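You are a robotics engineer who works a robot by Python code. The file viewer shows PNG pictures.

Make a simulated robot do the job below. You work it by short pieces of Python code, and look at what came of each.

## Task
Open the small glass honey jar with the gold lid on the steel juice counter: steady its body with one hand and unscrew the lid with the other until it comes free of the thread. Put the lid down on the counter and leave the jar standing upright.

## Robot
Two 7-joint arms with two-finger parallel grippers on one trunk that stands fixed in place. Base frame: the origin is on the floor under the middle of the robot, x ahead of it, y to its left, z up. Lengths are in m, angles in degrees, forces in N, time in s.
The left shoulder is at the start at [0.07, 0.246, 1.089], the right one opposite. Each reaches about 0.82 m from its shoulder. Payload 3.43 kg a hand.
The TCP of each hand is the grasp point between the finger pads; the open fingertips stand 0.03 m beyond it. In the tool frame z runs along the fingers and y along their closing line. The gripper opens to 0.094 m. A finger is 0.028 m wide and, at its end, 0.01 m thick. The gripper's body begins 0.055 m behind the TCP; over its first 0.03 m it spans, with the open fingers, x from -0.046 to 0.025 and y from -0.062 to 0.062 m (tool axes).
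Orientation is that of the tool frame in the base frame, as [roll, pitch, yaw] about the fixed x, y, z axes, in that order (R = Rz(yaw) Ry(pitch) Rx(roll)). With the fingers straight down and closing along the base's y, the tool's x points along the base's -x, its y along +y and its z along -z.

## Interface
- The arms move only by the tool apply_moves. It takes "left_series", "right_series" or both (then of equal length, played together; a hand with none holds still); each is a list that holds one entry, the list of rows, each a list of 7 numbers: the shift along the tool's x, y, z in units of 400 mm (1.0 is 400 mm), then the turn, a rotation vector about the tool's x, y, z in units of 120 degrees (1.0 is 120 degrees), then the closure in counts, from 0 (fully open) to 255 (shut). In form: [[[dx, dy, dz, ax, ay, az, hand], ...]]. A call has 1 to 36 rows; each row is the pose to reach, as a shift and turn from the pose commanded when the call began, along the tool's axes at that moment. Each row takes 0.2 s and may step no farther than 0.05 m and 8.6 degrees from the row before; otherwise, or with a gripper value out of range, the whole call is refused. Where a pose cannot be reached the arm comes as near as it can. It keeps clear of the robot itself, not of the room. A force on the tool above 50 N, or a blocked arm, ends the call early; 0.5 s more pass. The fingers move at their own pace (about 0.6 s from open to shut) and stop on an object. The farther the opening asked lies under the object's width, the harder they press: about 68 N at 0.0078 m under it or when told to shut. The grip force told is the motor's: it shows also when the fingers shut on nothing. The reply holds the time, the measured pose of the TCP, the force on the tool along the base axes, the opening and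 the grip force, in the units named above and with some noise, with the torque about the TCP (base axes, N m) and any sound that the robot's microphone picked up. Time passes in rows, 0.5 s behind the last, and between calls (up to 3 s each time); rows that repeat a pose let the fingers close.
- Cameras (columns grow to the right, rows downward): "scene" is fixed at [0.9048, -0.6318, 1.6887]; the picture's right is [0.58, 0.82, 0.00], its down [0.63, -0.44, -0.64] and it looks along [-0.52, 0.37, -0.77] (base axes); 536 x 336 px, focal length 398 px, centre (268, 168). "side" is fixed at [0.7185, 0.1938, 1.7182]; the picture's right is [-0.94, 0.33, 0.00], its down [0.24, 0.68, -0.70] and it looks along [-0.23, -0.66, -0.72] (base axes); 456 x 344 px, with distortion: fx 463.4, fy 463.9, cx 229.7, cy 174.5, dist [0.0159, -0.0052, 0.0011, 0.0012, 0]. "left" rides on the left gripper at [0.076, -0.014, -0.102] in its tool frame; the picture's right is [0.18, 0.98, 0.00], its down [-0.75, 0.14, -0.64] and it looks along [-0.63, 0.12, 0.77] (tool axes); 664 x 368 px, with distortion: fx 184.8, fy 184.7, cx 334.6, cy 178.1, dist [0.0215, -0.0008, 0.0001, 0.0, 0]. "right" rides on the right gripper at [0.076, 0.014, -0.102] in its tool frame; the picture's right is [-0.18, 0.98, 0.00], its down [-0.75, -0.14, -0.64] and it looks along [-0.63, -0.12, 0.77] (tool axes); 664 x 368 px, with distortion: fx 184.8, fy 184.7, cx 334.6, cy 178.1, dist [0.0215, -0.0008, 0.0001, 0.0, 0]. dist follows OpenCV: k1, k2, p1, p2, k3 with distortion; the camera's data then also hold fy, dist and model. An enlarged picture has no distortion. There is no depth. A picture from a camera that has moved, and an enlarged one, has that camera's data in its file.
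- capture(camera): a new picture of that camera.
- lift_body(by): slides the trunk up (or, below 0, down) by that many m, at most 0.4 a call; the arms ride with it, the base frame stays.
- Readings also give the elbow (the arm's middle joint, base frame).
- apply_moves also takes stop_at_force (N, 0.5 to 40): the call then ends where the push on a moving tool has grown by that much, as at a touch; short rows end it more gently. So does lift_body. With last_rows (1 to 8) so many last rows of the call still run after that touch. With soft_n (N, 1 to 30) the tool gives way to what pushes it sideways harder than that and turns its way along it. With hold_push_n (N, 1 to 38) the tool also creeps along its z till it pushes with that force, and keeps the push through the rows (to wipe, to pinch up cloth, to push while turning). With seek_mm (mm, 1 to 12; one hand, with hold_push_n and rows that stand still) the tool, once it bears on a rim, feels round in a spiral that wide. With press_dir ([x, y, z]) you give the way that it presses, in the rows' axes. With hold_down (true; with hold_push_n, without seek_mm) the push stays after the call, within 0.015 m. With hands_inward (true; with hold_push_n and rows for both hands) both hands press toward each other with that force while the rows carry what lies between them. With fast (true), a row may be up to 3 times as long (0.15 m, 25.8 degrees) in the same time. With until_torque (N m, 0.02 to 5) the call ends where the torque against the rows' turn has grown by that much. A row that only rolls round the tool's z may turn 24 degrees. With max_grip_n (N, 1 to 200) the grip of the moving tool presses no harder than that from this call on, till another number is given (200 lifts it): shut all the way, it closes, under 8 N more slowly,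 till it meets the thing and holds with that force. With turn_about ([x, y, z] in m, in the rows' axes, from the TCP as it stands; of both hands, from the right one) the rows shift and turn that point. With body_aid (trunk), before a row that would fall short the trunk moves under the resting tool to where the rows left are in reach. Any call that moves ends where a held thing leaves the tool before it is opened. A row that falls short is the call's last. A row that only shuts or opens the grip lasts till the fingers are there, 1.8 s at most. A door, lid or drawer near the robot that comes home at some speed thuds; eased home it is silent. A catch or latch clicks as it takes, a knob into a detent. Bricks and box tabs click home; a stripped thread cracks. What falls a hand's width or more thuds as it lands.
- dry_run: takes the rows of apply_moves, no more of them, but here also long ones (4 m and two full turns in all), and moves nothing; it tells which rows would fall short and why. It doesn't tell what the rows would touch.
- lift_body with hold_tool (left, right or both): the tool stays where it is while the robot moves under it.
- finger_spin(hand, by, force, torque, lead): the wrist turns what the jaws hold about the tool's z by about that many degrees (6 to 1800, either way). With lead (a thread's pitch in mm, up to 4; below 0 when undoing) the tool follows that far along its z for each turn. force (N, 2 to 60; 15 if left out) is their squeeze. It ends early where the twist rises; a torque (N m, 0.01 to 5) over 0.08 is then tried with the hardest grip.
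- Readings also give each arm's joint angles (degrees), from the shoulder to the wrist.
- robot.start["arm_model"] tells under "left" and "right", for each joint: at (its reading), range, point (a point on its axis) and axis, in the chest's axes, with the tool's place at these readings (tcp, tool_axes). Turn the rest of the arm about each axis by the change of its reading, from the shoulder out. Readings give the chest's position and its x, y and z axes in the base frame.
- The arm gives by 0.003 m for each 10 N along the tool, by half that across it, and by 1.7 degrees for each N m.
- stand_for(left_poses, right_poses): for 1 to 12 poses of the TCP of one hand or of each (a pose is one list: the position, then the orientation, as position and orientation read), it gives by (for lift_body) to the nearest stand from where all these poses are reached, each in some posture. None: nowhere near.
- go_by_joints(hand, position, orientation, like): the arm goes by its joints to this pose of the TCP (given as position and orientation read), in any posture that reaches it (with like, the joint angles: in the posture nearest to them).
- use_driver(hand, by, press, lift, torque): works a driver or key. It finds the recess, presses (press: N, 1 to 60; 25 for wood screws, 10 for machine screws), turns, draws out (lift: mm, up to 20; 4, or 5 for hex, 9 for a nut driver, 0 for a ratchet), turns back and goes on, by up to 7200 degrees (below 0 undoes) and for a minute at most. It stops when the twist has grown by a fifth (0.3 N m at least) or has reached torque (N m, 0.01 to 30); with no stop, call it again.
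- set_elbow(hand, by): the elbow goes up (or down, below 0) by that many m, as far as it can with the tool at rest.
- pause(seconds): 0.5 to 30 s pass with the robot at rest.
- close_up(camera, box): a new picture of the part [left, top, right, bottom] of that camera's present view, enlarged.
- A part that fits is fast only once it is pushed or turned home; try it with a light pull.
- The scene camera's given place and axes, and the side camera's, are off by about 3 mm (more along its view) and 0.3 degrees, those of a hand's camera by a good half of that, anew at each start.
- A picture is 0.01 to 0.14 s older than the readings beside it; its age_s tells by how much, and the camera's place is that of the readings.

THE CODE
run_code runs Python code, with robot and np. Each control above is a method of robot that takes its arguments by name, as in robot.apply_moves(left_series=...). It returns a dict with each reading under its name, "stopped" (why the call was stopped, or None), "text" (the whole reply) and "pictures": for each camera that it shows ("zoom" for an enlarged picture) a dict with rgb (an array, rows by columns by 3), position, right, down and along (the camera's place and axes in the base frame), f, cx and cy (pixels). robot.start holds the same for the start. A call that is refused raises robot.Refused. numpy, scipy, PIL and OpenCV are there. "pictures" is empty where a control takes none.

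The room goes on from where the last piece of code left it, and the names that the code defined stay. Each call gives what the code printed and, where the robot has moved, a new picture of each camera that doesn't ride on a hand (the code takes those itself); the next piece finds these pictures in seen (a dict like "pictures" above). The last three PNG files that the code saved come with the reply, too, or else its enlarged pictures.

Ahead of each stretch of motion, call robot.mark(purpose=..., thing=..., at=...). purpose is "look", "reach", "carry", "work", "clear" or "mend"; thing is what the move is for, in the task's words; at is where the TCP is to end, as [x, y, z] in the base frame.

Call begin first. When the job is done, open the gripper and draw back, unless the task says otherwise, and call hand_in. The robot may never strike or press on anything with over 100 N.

Request:
begin()

```text
The code runs in /workdir/runs/start0.
t: 0.0
left_position: [0.4881, -0.0299, 1.2535]
left_orientation: [180.0, 0.1, 179.9]
left_wrist_force: [0.6, -0.2, -0.9]
left_torque: [0.05, -0.02, 0.03]
left_width: 0.0941
left_gripper_force: 0.1
left_joint angles: [144.2, -13.7, 47.4, 34.3, 37.3, -142.7, 95.7]
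left_elbow: [0.2495, 0.1573, 1.3007]
right_position: [0.3205, -0.4911, 1.2046]
right_orientation: [-179.9, -0.1, 180.0]
right_wrist_force: [-0.3, 0.7, -0.3]
right_torque: [0.0, 0.03, 0.02]
right_width: 0.0941
right_gripper_force: 0.1
right_joint angles: [169.6, -12.0, -58.5, 95.3, 49.8, -108.6, -23.3]
right_elbow: [0.1358, -0.2105, 1.3665]
trunk travel left (down, up): [-0.669, 0.171]
chest position: [0.0001, -0.0005, 1.0896]
chest axes: [[1.0, -0.0004, -0.0001], [0.0004, 1.0, 0.0002], [0.0001, -0.0002, 1.0]]
at 0 s; pictures: scene, side
```

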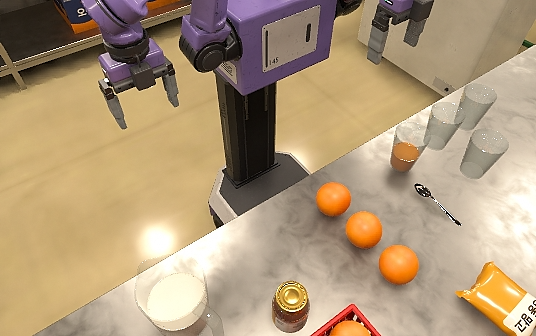

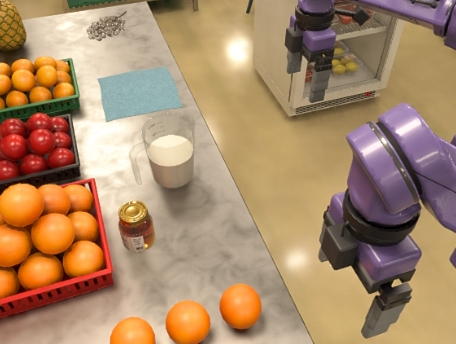

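```python
import json
from PIL import Image
print({k:(v if k not in('pictures',) else list(v)) for k,v in robot.start.items()})
def save(p,name,scale=1):
    im=Image.fromarray(np.asarray(p['rgb']).astype('uint8'))
    if scale!=1: im=im.resize((int(im.width*scale),int(im.height*scale)),Image.LANCZOS)
    im.save(name)
z1=robot.close_up(camera='scene',box=[250,265,335,336])['pictures']['zoom']
z2=robot.close_up(camera='side',box=[100,190,175,265])['pictures']['zoom']
save(z1,'z1.png');save(z2,'z2.png')
for z in (z1,z2): print({k:(v if k!='rgb' else v.shape) for k,v in z.items()})
```

```text
{'stopped': None, 'text': 't: 0.0\nleft_position: [0.4881, -0.0299, 1.2535]\nleft_orientation: [180.0, 0.1, 179.9]\nleft_wrist_force: [0.6, -0.2, -0.9]\nleft_torque: [0.05, -0.02, 0.03]\nleft_width: 0.0941\nleft_gripper_force: 0.1\nleft_joint angles: [144.2, -13.7, 47.4, 34.3, 37.3, -142.7, 95.7]\nleft_elbow: [0.2495, 0.1573, 1.3007]\nright_position: [0.3205, -0.4911, 1.2046]\nright_orientation: [-179.9, -0.1, 180.0]\nright_wrist_force: [-0.3, 0.7, -0.3]\nright_torque: [0.0, 0.03, 0.02]\nright_width: 0.0941\nright_gripper_force: 0.1\nright_joint angles: [169.6, -12.0, -58.5, 95.3, 49.8, -108.6, -23.3]\nright_elbow: [0.1358, -0.2105, 1.3665]\ntrunk travel left (down, up): [-0.669, 0.171]\nchest position: [0.0001, -0.0005, 1.0896]\nchest axes: [[1.0, -0.0004, -0.0001], [0.0004, 1.0, 0.0002], [0.0001, -0.0002, 1.0]]', 't': 0.0, 'left_position': [0.4881, -0.0299, 1.2535], 'left_orientation': [180.0, 0.1, 179.9], 'left_wrist_force': [0.6, -0.2, -0.9], 'left_torque': [0.05, -0.02, 0.03], 'left_width': 0.0941, 'left_gripper_force': 0.1, 'left_joint angles': [144.2, -13.7, 47.4, 34.3, 37.3, -142.7, 95.7], 'left_elbow': [0.2495, 0.1573, 1.3007], 'right_position': [0.3205, -0.4911, 1.2046], 'right_orientation':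 [-179.9, -0.1, 180.0], 'right_wrist_force': [-0.3, 0.7, -0.3], 'right_torque': [0.0, 0.03, 0.02], 'right_width': 0.0941, 'right_gripper_force': 0.1, 'right_joint angles': [169.6, -12.0, -58.5, 95.3, 49.8, -108.6, -23.3], 'right_elbow': [0.1358, -0.2105, 1.3665], 'trunk travel left (down, up)': [-0.669, 0.171], 'chest position': [0.0001, -0.0005, 1.0896], 'chest axes': [[1.0, -0.0004, -0.0001], [0.0004, 1.0, 0.0002], [0.0001, -0.0002, 1.0]], 'pictures': ['scene', 'right', 'left', 'side'], 'arm_model': {'left': {'at': [144.17, -13.71, 47.36, 34.35, 37.31, -142.72, 95.65], 'range': [[-66.0, 170.0], [-23.0, 147.0], [-147.0, 147.0], [2.0, 144.0], [-164.0, 164.0], [-164.0, 164.0], [-172.0, 172.0]], 'point': [[0.0699, 0.1772, 0.0], [0.0699, 0.2465, 0.0], [0.1193, 0.2259, 0.0685], [0.2478, 0.1567, 0.2122], [0.3236, 0.1061, 0.2757], [0.4878, -0.0301, 0.3546], [0.4878, -0.0301, 0.2996]], 'axis': [[0.0, -1.0, 0.0002], [-0.8108, 0.0001, 0.5853], [-0.5686, 0.2368, -0.7877], [0.6904, 0.658, -0.3006], [-0.7218, 0.5988, -0.347], [-0.8619, 0.0859, 0.4997], [-0.0006, 0.0003, 1.0]], 'slides': [False, False, False, False, False, False, False], 'tcp': [0.4879, -0.0301, 0.1646], 'tool_axes': [[-1.0, 0.0005, -0.0005], [0.0005, 1.0, -0.0003], [0.0006, -0.0003, -1.0]]}, 'right': {'at': [169.6, -11.99, -58.47, 95.3, 49.83, -108.64, -23.31], 'range': [[-66.0, 170.0], [-23.0, 147.0], [-147.0, 147.0], [2.0, 144.0], [-164.0, 164.0], [-164.0, 164.0], [-172.0, 172.0]], 'point': [[0.0699, -0.1769, 0.0001], [0.0699, -0.2461, 0.0001], [0.0852, -0.228, 0.0837], [0.1372, -0.2106, 0.2811], [0.2004, -0.2977, 0.3087], [0.3204, -0.4909, 0.3066], [0.3203, -0.491, 0.2516]], 'axis': [[0.0, -1.0, 0.0002], [0.9836, 0.0, -0.1804], [0.1765, 0.2079, 0.9621], [0.8188, 0.5115, -0.2607], [0.5277, -0.8494, -0.0092], [-0.3431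, -0.7966, -0.4978], [-0.0014, -0.0024, -1.0]], 'slides': [False, False, False, False, False, False, False], 'tcp': [0.3201, -0.4913, 0.1166], 'tool_axes': [[-1.0, -0.0003, 0.0014], [-0.0003, 1.0, -0.0024], [-0.0014, -0.0024, -1.0]]}}}
{'position': array([ 0.9048, -0.6318,  1.6887]), 'right': array([0.5782, 0.8159, 0.    ]), 'down': array([ 0.6275, -0.4446, -0.6392]), 'along': array([-0.5215,  0.3695, -0.7691]), 'f': 1885.3, 'cx': 152.1, 'cy': -459.0, 'age_s': 0.078, 'rgb': (336, 536, 3)}
{'position': array([0.7185, 0.1938, 1.7182]), 'right': array([-0.9442,  0.3293,  0.    ]), 'down': array([ 0.2359,  0.6765, -0.6976]), 'along': array([-0.2297, -0.6587, -0.7165]), 'f': 2146.5, 'cx': 654.8, 'cy': -71.5, 'age_s': 0.102, 'rgb': (347, 456, 3)}
at 0 s; pictures: z1.png, z2.png
```

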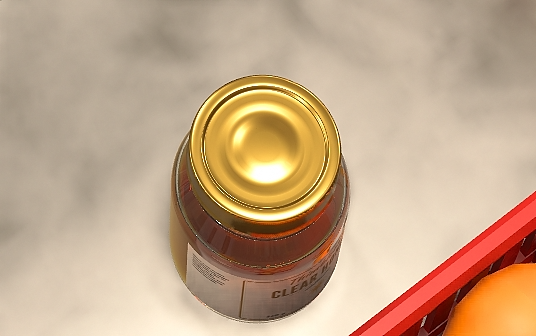

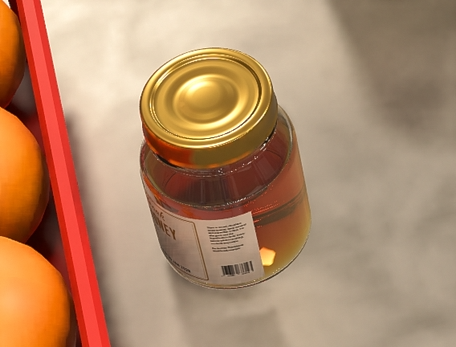

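```python
import cv2
from scipy.spatial.transform import Rotation as Rot
def ray(p,u,v):
    if 'dist' in p and p['dist'] is not None:
        K=np.array([[p['f'],0,p['cx']],[0,p.get('fy',p['f']),p['cy']],[0,0,1.]])
        x,y=cv2.undistortPoints(np.array([[[u,v]]],float),K,np.array(p['dist'],float))[0,0]
    else: x,y=(u-p['cx'])/p['f'],(v-p['cy'])/p['f']
    d=np.array(p['along'])+x*np.array(p['right'])+y*np.array(p['down'])
    return np.array(p['position']),d/np.linalg.norm(d)
def proj(p,X):
    X=np.atleast_2d(X)-np.array(p['position'])
    c=np.stack([X@p['right'],X@p['down'],X@p['along']],1)
    if 'dist' in p and p['dist'] is not None:
        K=np.array([[p['f'],0,p['cx']],[0,p.get('fy',p['f']),p['cy']],[0,0,1.]])
        return cv2.projectPoints(c,np.zeros(3),np.zeros(3),K,np.array(p['dist'],float))[0][:,0]
    return np.stack([p['cx']+p['f']*c[:,0]/c[:,2],p['cy']+p['f']*c[:,1]/c[:,2]],1)
def tri(*rs):
    A=np.zeros((3,3));b=np.zeros(3)
    for o,d in rs:
        M=np.eye(3)-np.outer(d,d);A+=M;b+=M@o
    X=np.linalg.solve(A,b)
    return X,[float(np.linalg.norm(np.cross(X-o,d))) for o,d in rs]
def onz(p,u,v,z):
    o,d=ray(p,u,v);return o+d*(z-o[2])/d[2]
print(tri(ray(z1,265.5,145),ray(z2,206,95)))
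S=robot.start['pictures']
for k in S: print(k,{a:(v if a!='rgb' else v.shape) for a,v in S[k].items()})
save(S['scene'],'a.png',2);save(S['side'],'b.png',2)
Image.fromarray(np.vstack([S['left']['rgb'],S['right']['rgb']])).resize((996,1104)).save('c.png')
```

```text
(array([ 0.7041144 , -0.43620703,  0.99970309]), [0.0014119918424624729, 0.0014119918424623972])
scene {'position': array([ 0.9048, -0.6318,  1.6887]), 'right': array([0.5782, 0.8159, 0.    ]), 'down': array([ 0.6275, -0.4446, -0.6392]), 'along': array([-0.5215,  0.3695, -0.7691]), 'f': 398.4, 'cx': 268.0, 'cy': 168.0, 'age_s': 0.078, 'rgb': (336, 536, 3)}
right {'position': array([ 0.2444, -0.4777,  1.3084]), 'right': array([ 0.1839,  0.983 , -0.0012]), 'down': array([ 0.7546, -0.1404,  0.641 ]), 'along': array([ 0.6299, -0.1188, -0.7676]), 'f': 184.8, 'cx': 334.6, 'cy': 178.1, 'fy': 184.7, 'dist': array([ 0.0215, -0.0008,  0.0001,  0.    ,  0.    ]), 'model': 'radial', 'age_s': 0.105, 'rgb': (368, 664, 3)}
left {'position': array([ 0.4119, -0.0454,  1.357 ]), 'right': array([-1.842e-01,  9.829e-01, -1.000e-04]), 'down': array([0.7536, 0.1413, 0.6419]), 'along': array([ 0.631 ,  0.1181, -0.7668]), 'f': 184.8, 'cx': 334.6, 'cy': 178.1, 'fy': 184.7, 'dist': array([ 0.0215, -0.0008,  0.0001,  0.    ,  0.    ]), 'model': 'radial', 'age_s': 0.083, 'rgb': (368, 664, 3)}
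side {'position': array([0.7185, 0.1938, 1.7182]), 'right': array([-0.9442,  0.3293,  0.    ]), 'down': array([ 0.2359,  0.6765, -0.6976]), 'along': array([-0.2297, -0.6587, -0.7165]), 'f': 463.4, 'cx': 229.7, 'cy': 174.5, 'fy': 463.9, 'dist': array([ 0.0159, -0.0052,  0.0011,  0.0012,  0.    ]), 'model': 'radial', 'age_s': 0.102, 'rgb': (344, 456, 3)}
at 0 s; pictures: a.png, b.png, c.png
```

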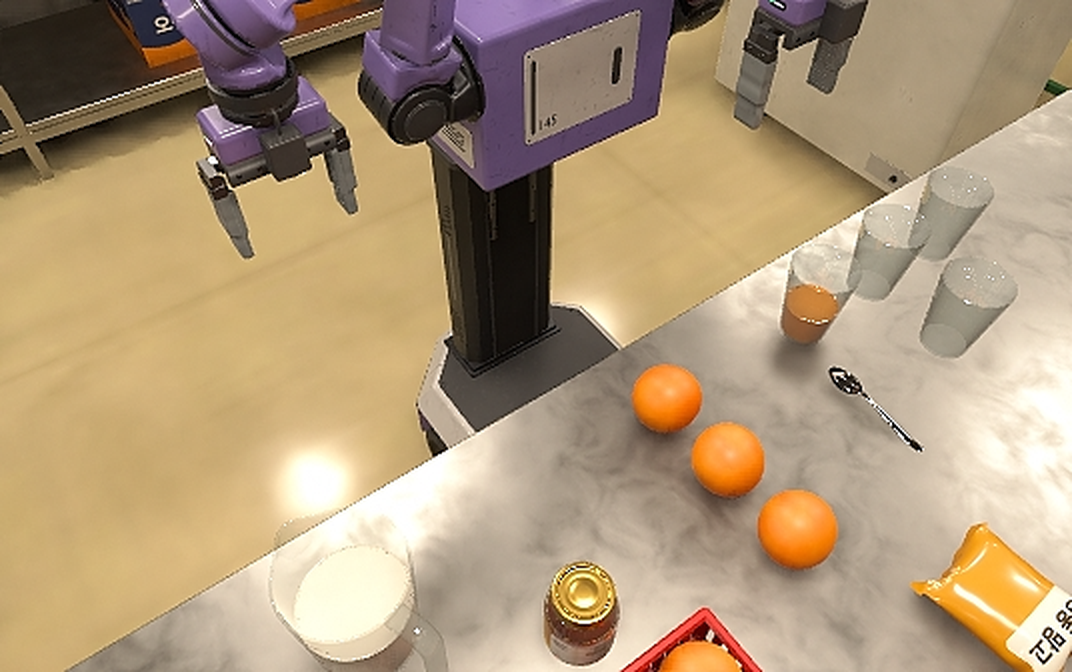

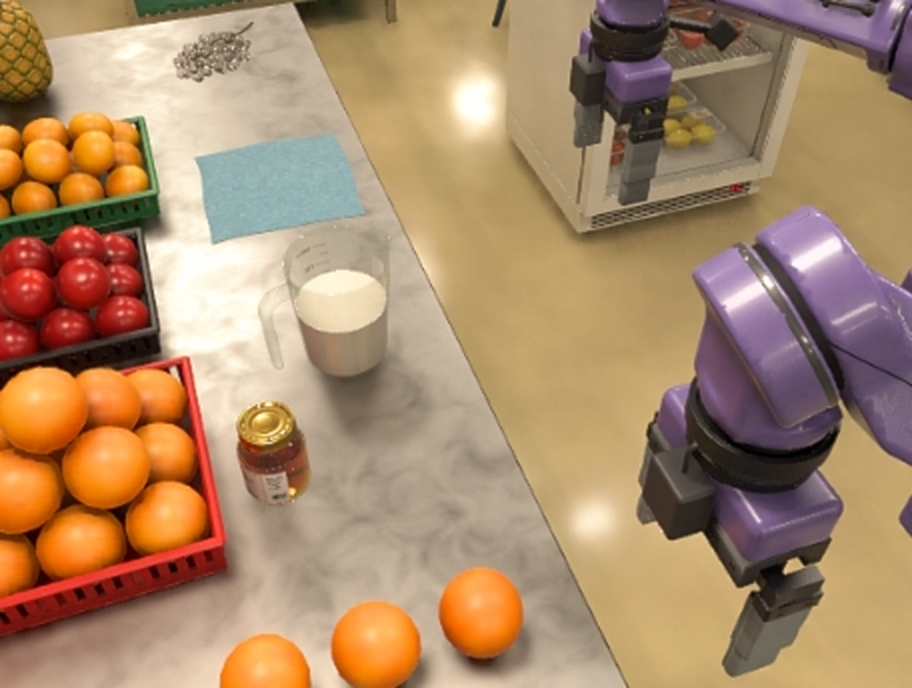

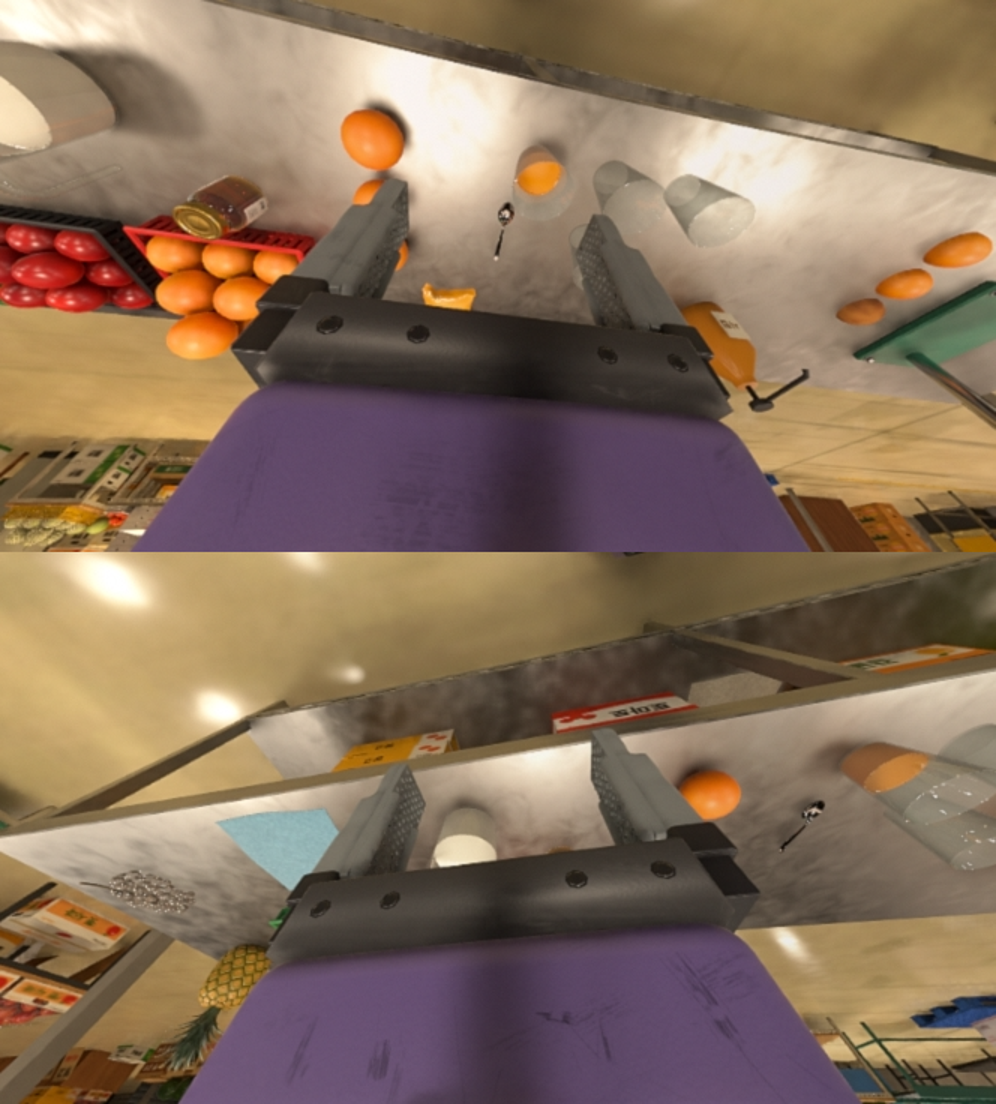

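```python
sc,sd=S['scene'],S['side']
for a,b in [((333.5,199),(240.5,306)),((364,230),(188,322)),((398.5,264.5),(132.5,339))]:
    X,e=tri(ray(sc,*a),ray(sd,*b));print('orange',X,e, 17.5/398*np.linalg.norm(X-sc['position']))
# edge
def plane(p,a,b):
    o,d1=ray(p,*a);_,d2=ray(p,*b);n=np.cross(d1,d2);return n/np.linalg.norm(n),o
n1,o1=plane(sc,(32,336),(536,46));n2,o2=plane(sd,(147,2),(313,344))
for y in(-0.6,-0.3,0):
    print('edge',np.linalg.solve(np.array([n1,n2,[0,1,0]]),[n1@o1,n2@o2,y]))
print('crate corner',tri(ray(sc,353,305),ray(sd,111.5,272)))
print('milk',tri(ray(sc,177,297),ray(sd,170.5,150)))
zs=[robot.close_up(camera='scene',box=[120,240,240,336])['pictures']['zoom'],robot.close_up(camera='side',box=[110,100,220,200])['pictures']['zoom'],robot.close_up(camera='left',box=[100,105,200,170])['pictures']['zoom']]
for i,z in enumerate(zs): save(z,f'y{i}.png',1.5)
```

```text
orange [ 0.55891751 -0.20038006  0.93566424] [0.0013001866384592979, 0.001300186638459496] 0.041078776188643036
orange [ 0.65931217 -0.20138195  0.93653857] [0.0008848335904491143, 0.0008848335904492432] 0.03960389455138818
orange [ 0.75931546 -0.2020008   0.93838816] [0.0007951212619300769, 0.0007951212619300851] 0.0385548378922924
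edge [ 0.45751625 -0.6         0.911388  ]
edge [ 0.45682844 -0.3         0.90755492]
edge [0.45614063 0.         0.90372184]
crate corner (array([ 0.77053464, -0.34032711,  0.95172696]), [0.0016571322362750368, 0.0016571322362750006])
milk (array([ 0.5840436 , -0.60282617,  0.98526976]), [0.0035651311377048315, 0.003565131137704969])
at 0 s; pictures: y0.png, y1.png, y2.png
```

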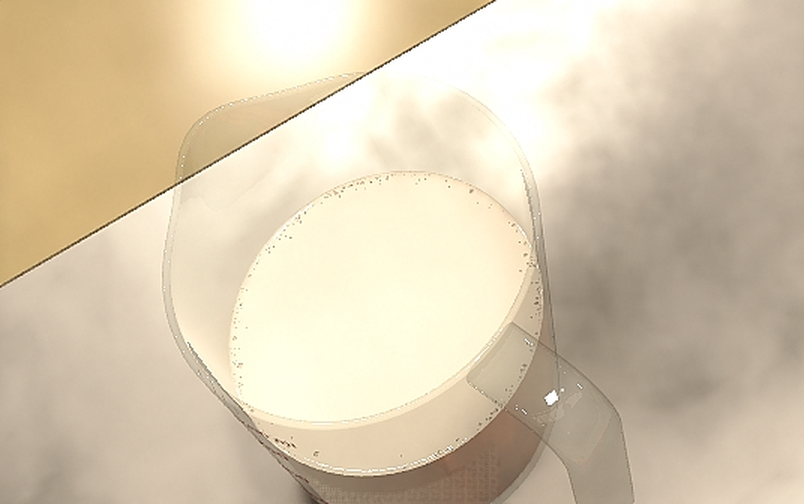

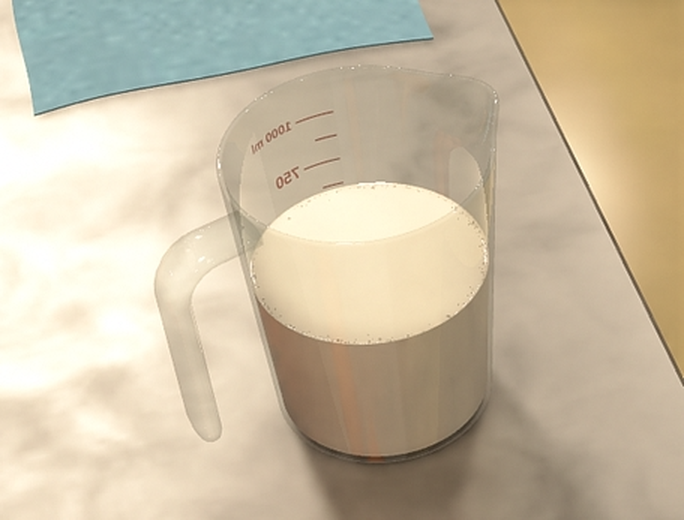

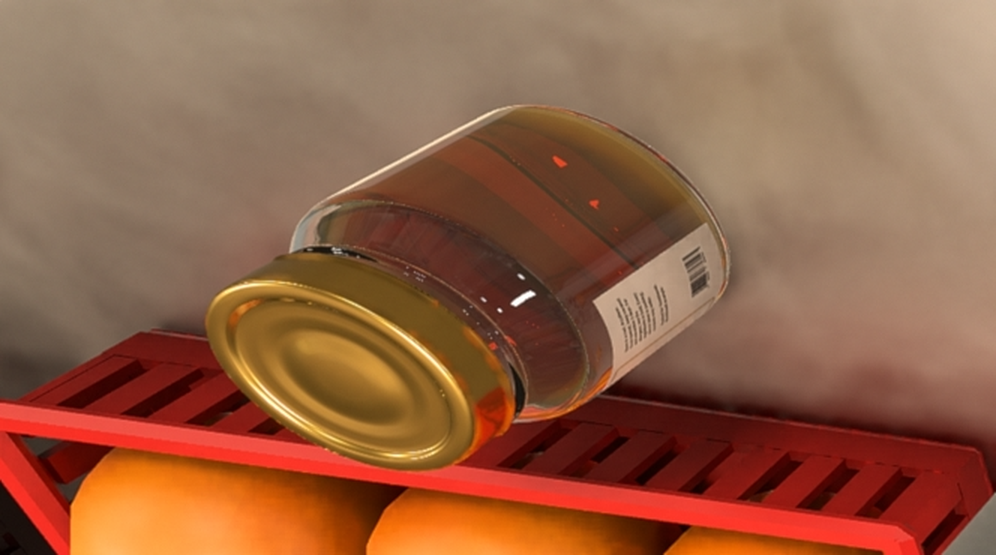

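```python
z3=zs[2]
print(tri(ray(z1,265.5,145),ray(z2,206,95),ray(z3,343/1.5,376/1.5)))
def circ(c,r,z,n=90):
    t=np.linspace(0,2*np.pi,n);return np.stack([c[0]+r*np.cos(t),c[1]+r*np.sin(t),z+0*t],1)
def overlay(p,curves,name,s=2):
    im=cv2.resize(np.asarray(p['rgb']).astype('uint8'),None,fx=s,fy=s,interpolation=cv2.INTER_CUBIC)
    for i,c in enumerate(curves):
        uv=(proj(p,c)+.5)*s-.5
        cv2.polylines(im,[np.round(uv).astype(np.int32)],False,[(0,255,0),(0,200,255),(255,0,255),(0,0,255),(255,255,255)][i%5],1,cv2.LINE_AA)
    Image.fromarray(im).save(name)
for i,(p,uv) in enumerate([(z1,(265.5,145)),(z2,(206,95)),(z3,(343/1.5,376/1.5))]):
    c=onz(p,*uv,0.998);print(c)
    overlay(p,[circ(c,.0295,.998),circ(c,.0300,.984),circ(c,.037,.965),circ(c,.036,.905)],f'o{i}.png')
```

```text
(array([ 0.70407488, -0.436742  ,  1.00097473]), [0.0009857824362356292, 0.00218005127216194, 0.0014942315311884126])
[ 0.70218407 -0.43595656  0.998     ]
[ 0.70543076 -0.43711483  0.998     ]
[ 0.70679831 -0.44212521  0.998     ]
at 0 s; pictures: o0.png, o1.png, o2.png
```

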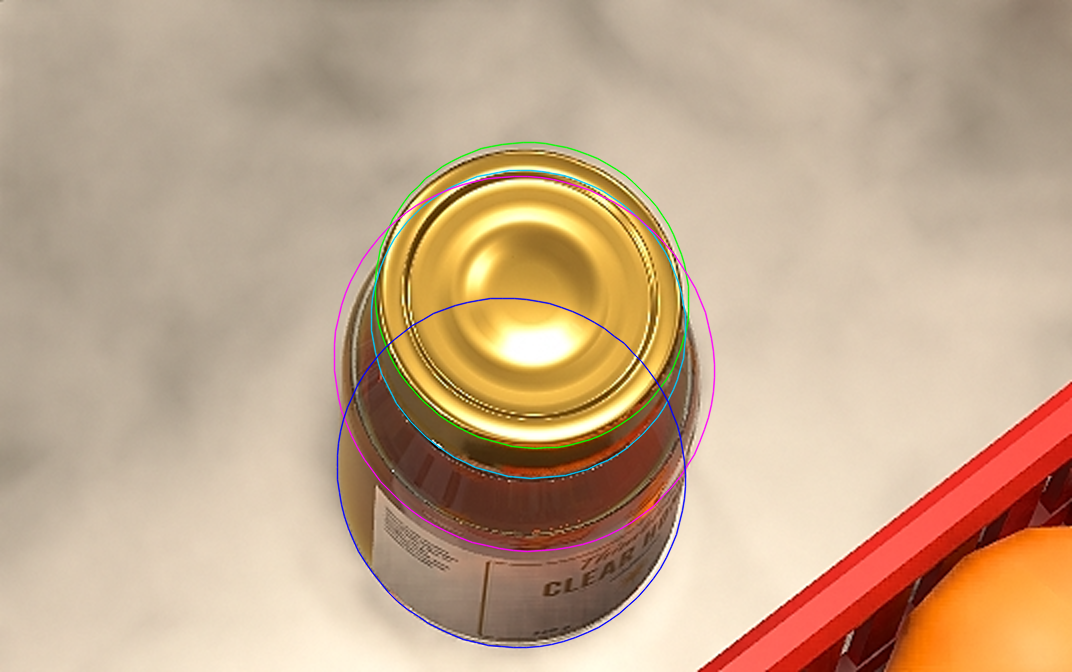

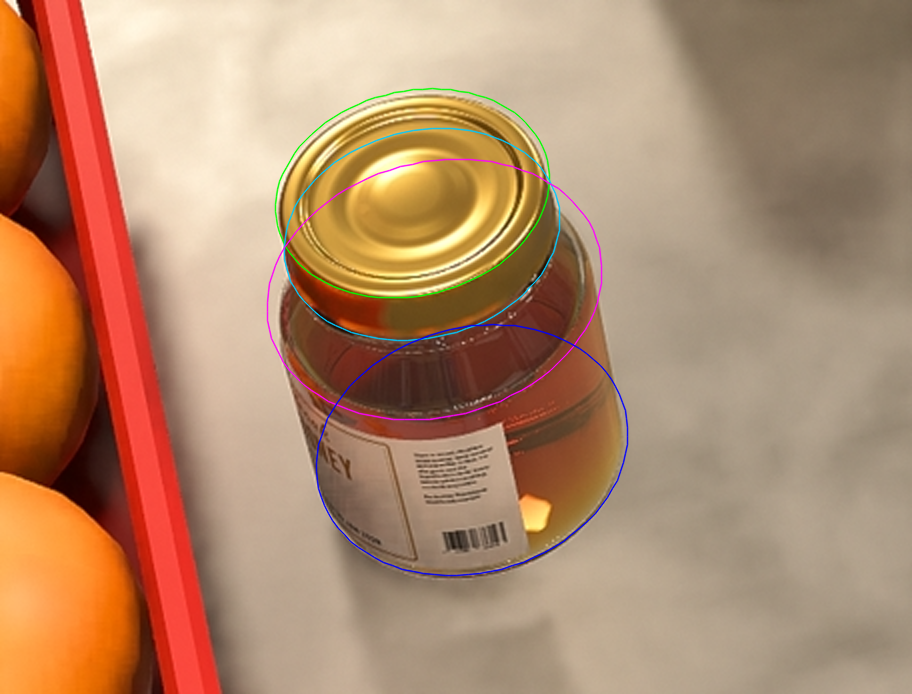

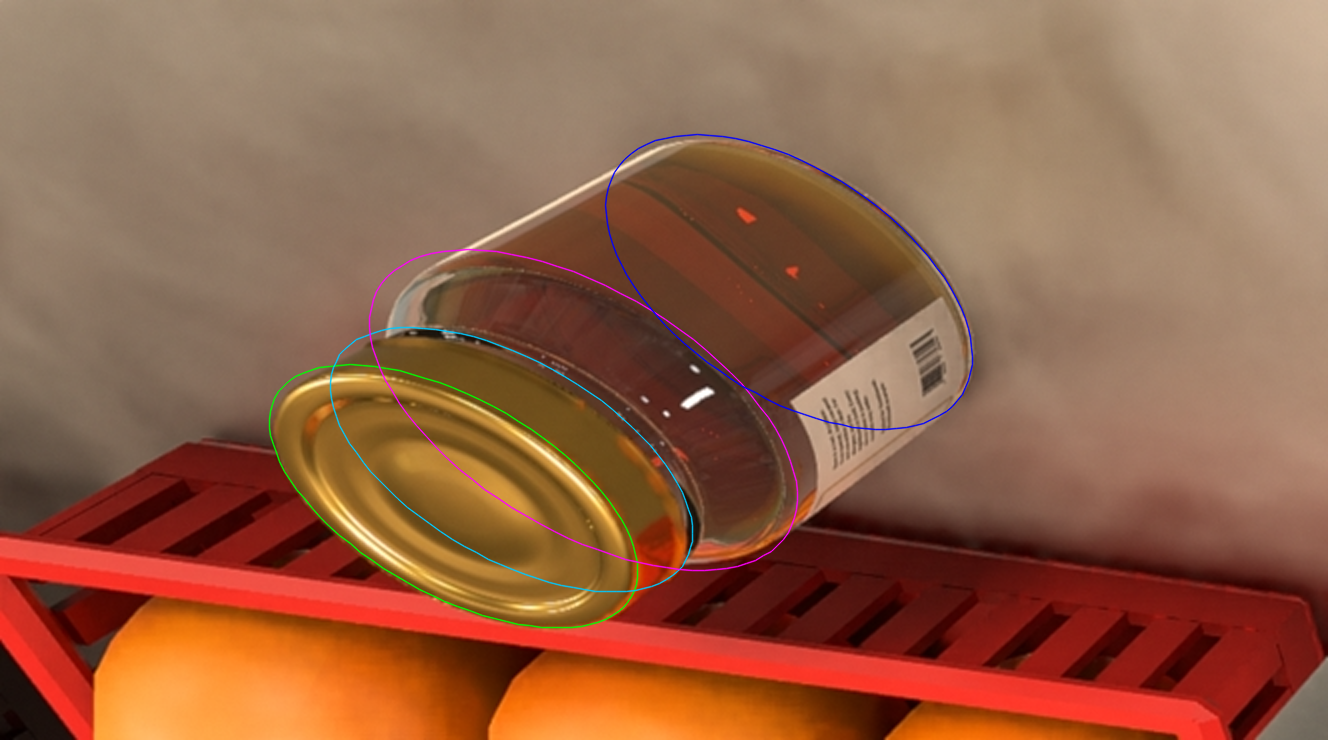

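```python
def topview(p,z,x0=0.40,x1=0.9,y0=-0.7,y1=0.45,res=0.001):
    xs=np.arange(x1,x0,-res);ys=np.arange(y1,y0,-res)
    Y,X=np.meshgrid(ys,xs)
    P=np.stack([X.ravel(),Y.ravel(),np.full(X.size,z)],1)
    uv=proj(p,P).reshape(X.shape+(2,)).astype('float32')
    im=cv2.remap(np.asarray(p['rgb']).astype('uint8'),uv[...,0],uv[...,1],cv2.INTER_CUBIC)
    for x in np.arange(x0,x1+1e-6,0.1):
        r=int(round((x1-x)/res));cv2.line(im,(0,r),(im.shape[1],r),(0,120,255),1);cv2.putText(im,f'{x:.1f}',(2,r-2),0,0.4,(0,0,255))
    for y in np.arange(np.ceil(y0*10)/10,y1,0.1):
        c=int(round((y1-y)/res));cv2.line(im,(c,0),(c,im.shape[0]),(0,120,255),1);cv2.putText(im,f'{y:.1f}',(c+2,12),0,0.4,(0,0,255))
    return im
Image.fromarray(np.vstack([topview(sc,0.902),topview(S['left'],0.902)])).save('top.png')
g1=robot.close_up(camera='side',box=[270,0,400,110])['pictures']['zoom'];save(g1,'g1.png',2)
g2=robot.close_up(camera='scene',box=[70,0,220,140])['pictures']['zoom'];save(g2,'g2.png',2)
```

```text
at 0 s; pictures: top.png, g1.png, g2.png
```

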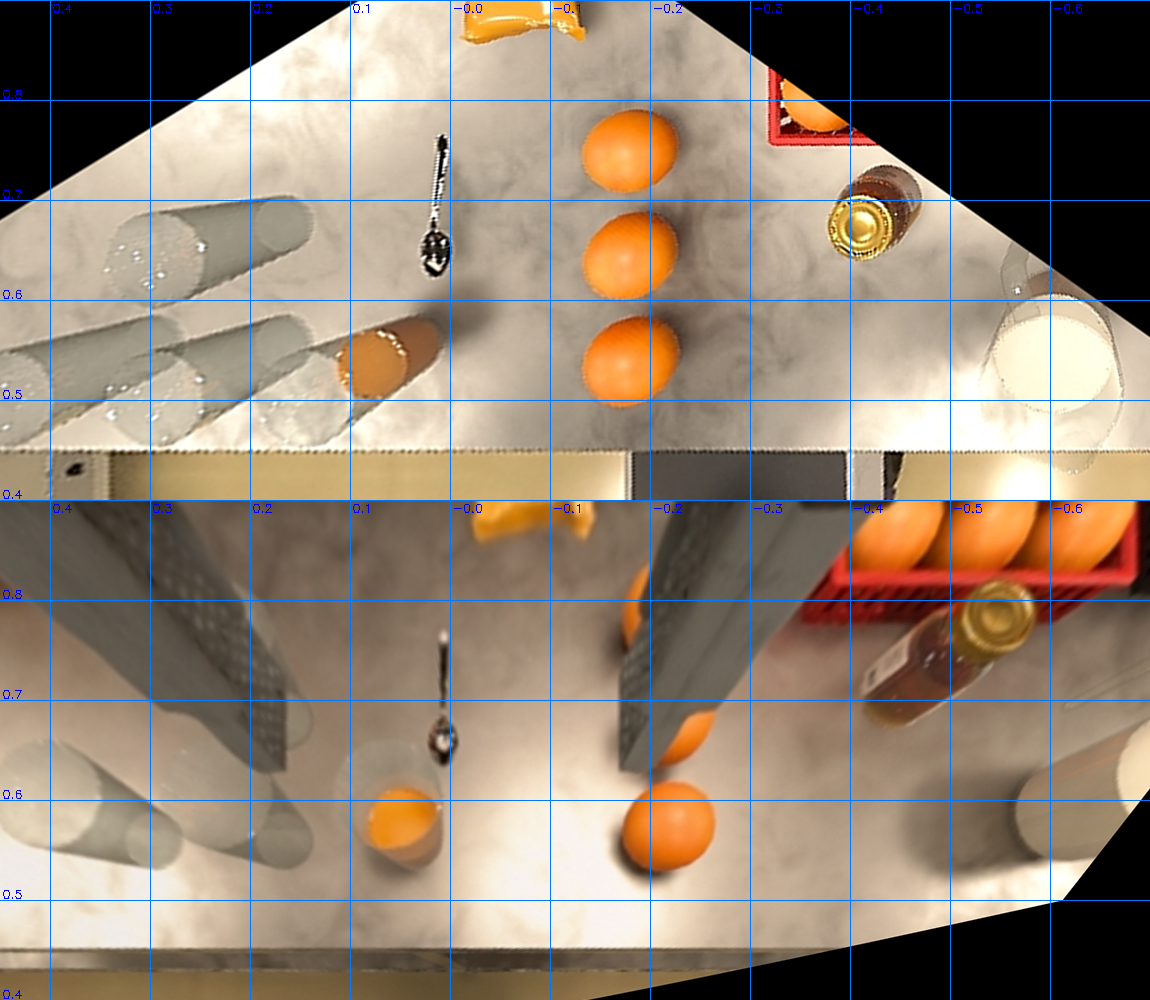

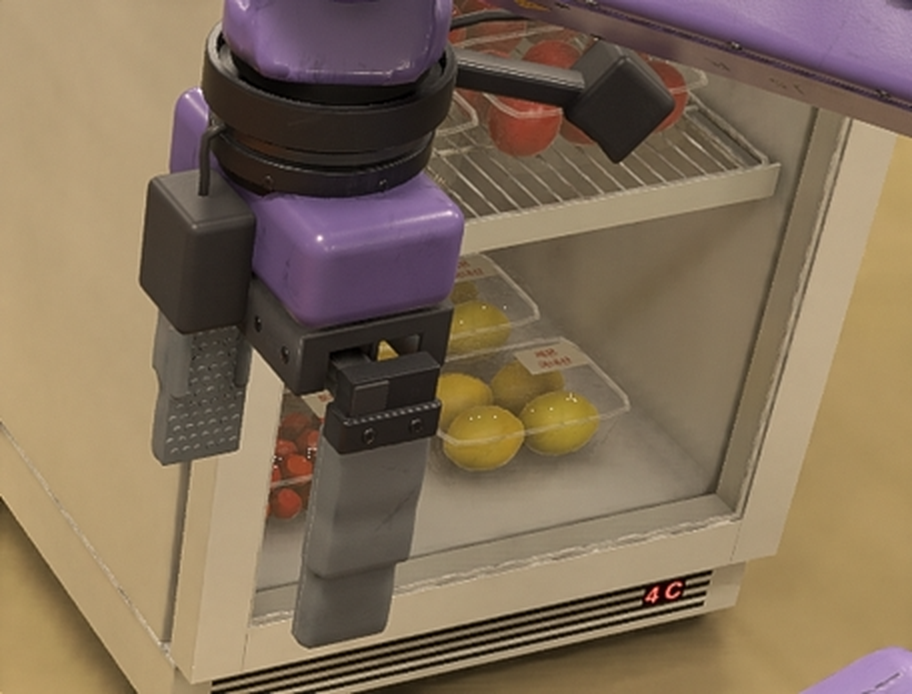

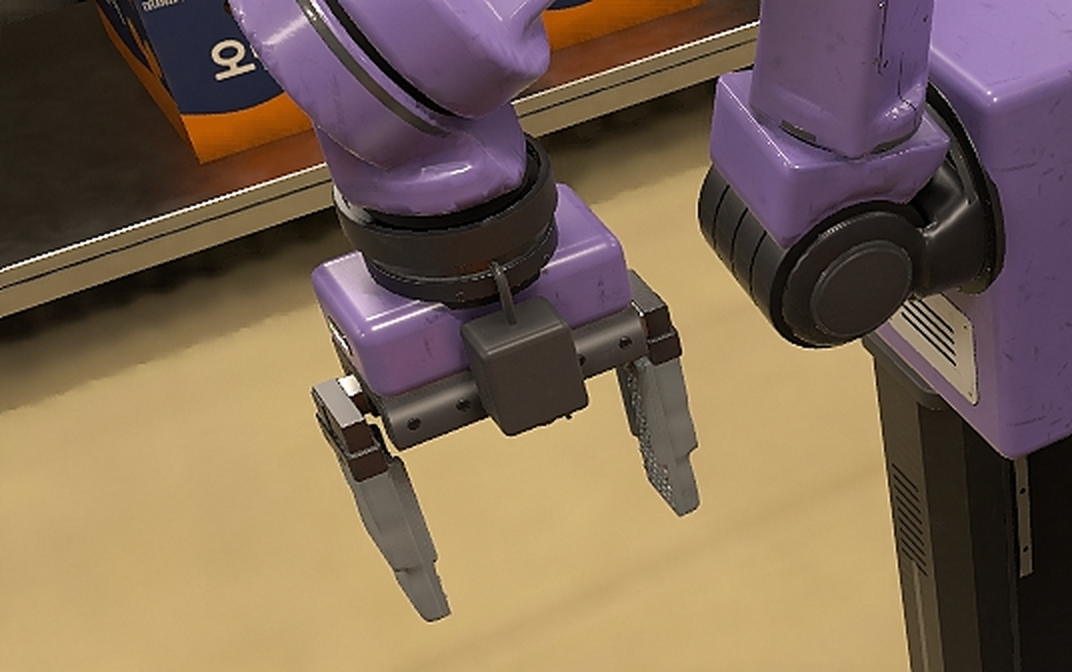

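```python
from scipy.spatial.transform import Slerp
from scipy.optimize import least_squares
AM=robot.start['arm_model']
def fk(h,q,chest=np.array([0,0,1.0896])):
    m=AM[h];R=np.eye(3);t=np.zeros(3);pts=[]
    for i in range(7):
        p=np.array(m['point'][i]);a=np.array(m['axis'][i]);a=a/np.linalg.norm(a)
        pts.append(R@p+t+chest)
        Ri=Rot.from_rotvec(a*np.radians(q[i]-m['at'][i])).as_matrix()
        t=t+R@(p-Ri@p);R=R@Ri
    return R@np.array(m['tcp'])+t+chest,R@np.array(m['tool_axes']).T,np.array(pts)
def E2R(e): return Rot.from_euler('xyz',e,degrees=True).as_matrix()
def R2E(R): return Rot.from_matrix(R).as_euler('xyz',degrees=True)
def Rz(a): return Rot.from_euler('z',a,degrees=True).as_matrix()
def Ry(a): return Rot.from_euler('y',a,degrees=True).as_matrix()
DOWN=np.diag([-1.,1,-1])
def side(psi,th,roll=180): return Rz(psi)@Ry(-(90-th))@DOWN@Rz(roll)
def rows_from(p0,R0,poses):
    out=[]
    for p,R,g in poses:
        out.append([*map(float,R0.T@(np.array(p)-p0)/0.4),*map(float,np.degrees(Rot.from_matrix(R0.T@R).as_rotvec())/120),float(g)])
    return out
def steps(p0,R0,poses):
    P=[p0]+[np.array(x[0]) for x in poses];Rs=[R0]+[x[1] for x in poses]
    return max(np.linalg.norm(a-b) for a,b in zip(P,P[1:])),max(np.degrees(Rot.from_matrix(a.T@b).magnitude()) for a,b in zip(Rs,Rs[1:]))
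def ease(n,a=0.2):
    t=np.arange(1,n+1)/n;v=1/(1-a)
    return np.where(t<a,v*t*t/(2*a),np.where(t>1-a,1-v*(1-t)**2/(2*a),v*(t-a/2)))
def bez(P,s):
    P=[np.array(p,float) for p in P]
    while len(P)>1:P=[a*(1-s)+b*s for a,b in zip(P,P[1:])]
    return P[0]
st=robot.start
cmd={h:(np.array(st[h+'_position']),E2R(st[h+'_orientation'])) for h in('left','right')}
JAR=np.array([0.704,-0.4365]);PSI=-10;TH=13
Rg=side(PSI,TH);zg=Rg[:,2]
pg=np.array([*JAR,0.945])-0.010*zg
pre=pg-0.085*zg+np.array([0,0,0.004])
print(pg,pre)
p0,R0=cmd['right']
for sgn in(1,-1):
    poses=[(bez([p0,[0.40,-0.45,1.17],pre-0.10*zg+[0,0,0.02],pre],s),side(PSI*s,90-(90-TH)*s,sgn*180*s),0) for s in ease(29,0.15)]
    print(steps(p0,R0,poses))
    r=robot.dry_run(right_series=[rows_from(p0,R0,poses)]);print(sgn,r)
```

```text
[ 0.69440433 -0.43480802  0.94724951] [ 0.61284112 -0.42042623  0.97037035]
(np.float64(0.01758985924311112), np.float64(8.31023292370904))
1 {'stopped': None, 'text': 'right hand would fall short: row 24, 25, 28 (row 24: joint 5 at its end (1 is at the shoulder); short by 0.005 m and 3.0 degrees; another posture of the arm reaches the last pose; with body_aid the robot looks for a place from which the rows are in reach)', 'right hand would fall short': 'row 24, 25, 28 (row 24: joint 5 at its end (1 is at the shoulder); short by 0.005 m and 3.0 degrees; another posture of the arm reaches the last pose; with body_aid the robot looks for a place from which the rows are in reach)', 'pictures': {}}
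(np.float64(0.01758985924311112), np.float64(7.802526763419521))
-1 {'stopped': None, 'text': 'right hand would fall short: row 17, 18, 19, 20, 21, 22, 23, 24, 25, 26, 27, 28, 29 (row 17: joint 1, 7 at its end (1 is at the shoulder); short by 0.015 m and 7.0 degrees; another posture of the arm reaches the last pose; with body_aid the robot looks for a place from which the rows are in reach)', 'right hand would fall short': 'row 17, 18, 19, 20, 21, 22, 23, 24, 25, 26, 27, 28, 29 (row 17: joint 1, 7 at its end (1 is at the shoulder); short by 0.015 m and 7.0 degrees; another posture of the arm reaches the last pose; with body_aid the robot looks for a place from which the rows are in reach)', 'pictures': {}}
at 0 s; pictures: scene, side
```

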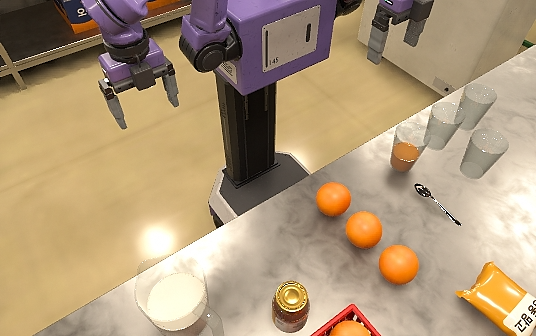

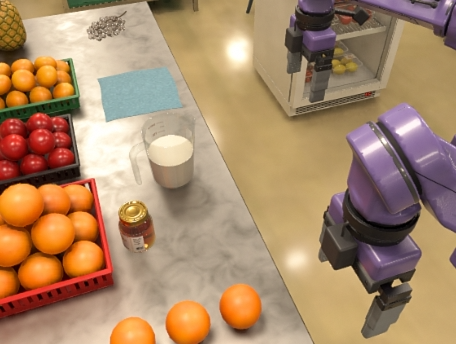

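```python
np.set_printoptions(precision=4,suppress=True,linewidth=160)
def swivel(h,pts):
    s,e,w=pts[1],pts[3],pts[5];a=(w-s)/np.linalg.norm(w-s)
    d=np.array([0,0,-1.]);d=d-a*(a@d);d/=np.linalg.norm(d);o=np.cross(a,d)*(1 if h=='left' else -1)
    return np.degrees(np.arctan2((e-s)@o,(e-s)@d))
def ik(h,p,R,q0,sw=None,chest=np.array([0,0,1.0896]),wq=1e-5):
    rg=np.array(AM[h]['range'])
    def f(q):
        P,Rr,pts=fk(h,q,chest)
        r=[*(P-p),*(0.2*Rot.from_matrix(R.T@Rr).as_rotvec()),*(wq*(q-q0)*(0.01 if sw is not None else 1))]
        if sw is not None:r.append(1e-4*((swivel(h,pts)-sw+180)%360-180))
        return r
    s=least_squares(f,np.clip(q0,rg[:,0]+.1,rg[:,1]-.1),bounds=(rg[:,0],rg[:,1]),max_nfev=60)
    return s.x,np.linalg.norm(s.fun[:6])
def allik(h,p,R,sw,n=14,**k):
    rg=np.array(AM[h]['range']);out=[];rs=np.random.RandomState(0)
    for _ in range(n):
        q,e=ik(h,p,R,rs.uniform(rg[:,0],rg[:,1]),sw,**k)
        if e<5e-4 and not any(np.abs(q-o).max()<3 for o in out):out.append(q)
    return out
qr=np.array(st['right_joint angles']);ql=np.array(st['left_joint angles'])
print('swivel now',swivel('right',fk('right',qr)[2]),swivel('left',fk('left',ql)[2]))
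W=np.array([0.515,-0.09]);Rw=side(20,TH);pw=np.array([*W,0.945])-0.01*Rw[:,2]
for nm,p,R in(('pre',pre,Rg),('grasp',pg,Rg),('work',pw,Rw)):
    for sw in(30,70,110,150):
        for q in allik('right',p,R,sw,8): 
            pts=fk('right',q)[2];print(nm,sw,np.round(q),round(swivel('right',pts)),pts[3])
```

```text
swivel now -159.72110035401317 158.38956070714792
pre 30 [ 25.  78. 147. 113.  -7.  47.  65.] 84 [ 0.1251 -0.526   1.0319]
pre 30 [  25.   78.  147.  113. -163.  -47.  -90.] 84 [ 0.1251 -0.526   1.0319]
pre 70 [ 25.  78. 147. 113.  -7.  47.  65.] 84 [ 0.1249 -0.5261  1.0321]
pre 70 [  25.   78.  147.  113. -163.  -47.  -90.] 84 [ 0.125  -0.5261  1.0321]
pre 110 [139.  74.  22. 113. -15.  46.  98.] 110 [ 0.1494 -0.5217  1.1394]
pre 110 [ 137.   -2.  -25.  113.  -31.   63. -172.] -161 [ 0.2872 -0.2494  1.2834]
pre 110 [  43.   81.  127.  113. -164.  -47.  -84.] 89 [ 0.1284 -0.529   1.0535]
pre 150 [148.  39.  -5. 113. -26.  52. 142.] 150 [ 0.2112 -0.4318  1.2637]
pre 150 [ 137.   -2.  -25.  113.  -31.   63. -172.] -161 [ 0.2874 -0.2489  1.2832]
grasp 30 [ 35.  58. 147.  91.  -2.  40.  47.] 66 [ 0.1868 -0.482   0.9655]
grasp 30 [  35.   58.  147.   91. -161.  -40. -113.] 66 [ 0.1868 -0.482   0.9654]
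grasp 70 [ 38.  60. 141.  91.  -2.  39.  52.] 70 [ 0.1875 -0.4882  0.9787]
grasp 70 [ 46.  64. 130.  91.  -4.  39.  60.] 77 [ 0.1896 -0.496   1.0005]
grasp 70 [  38.   60.  141.   91. -162.  -39. -108.] 70 [ 0.1875 -0.4881  0.9787]
grasp 110 [106.  65.  53.  91. -14.  38. 101.] 110 [ 0.2145 -0.4977  1.1132]
grasp 150 [130.  38.   7.  91. -24.  43. 147.] 150 [ 0.2646 -0.4217  1.2162]
grasp 150 [ 126.    6.  -20.   91.  -27.   51. -172.] -167 [ 0.3178 -0.2847  1.2373]
work 30 [ 11.  34. 147. 135. -21.  63.  21.] 36 [ 0.1401 -0.3932  0.8485]
work 70 [ 46.  56. 113. 135. -25.  66.  55.] 70 [ 0.2115 -0.4694  0.9679]
work 110 [110.  49.  50. 135. -28.  72.  94.] 110 [ 0.2716 -0.4489  1.144 ]
work 150 [138.  17.  24. 135. -26.  77. 130.] 150 [ 0.2787 -0.3194  1.2789]
work 150 [ 138.   17.   24.  135. -163.  -77.   -6.] 150 [ 0.2787 -0.3193  1.2789]
at 0 s; pictures: none, as the robot has not moved
```

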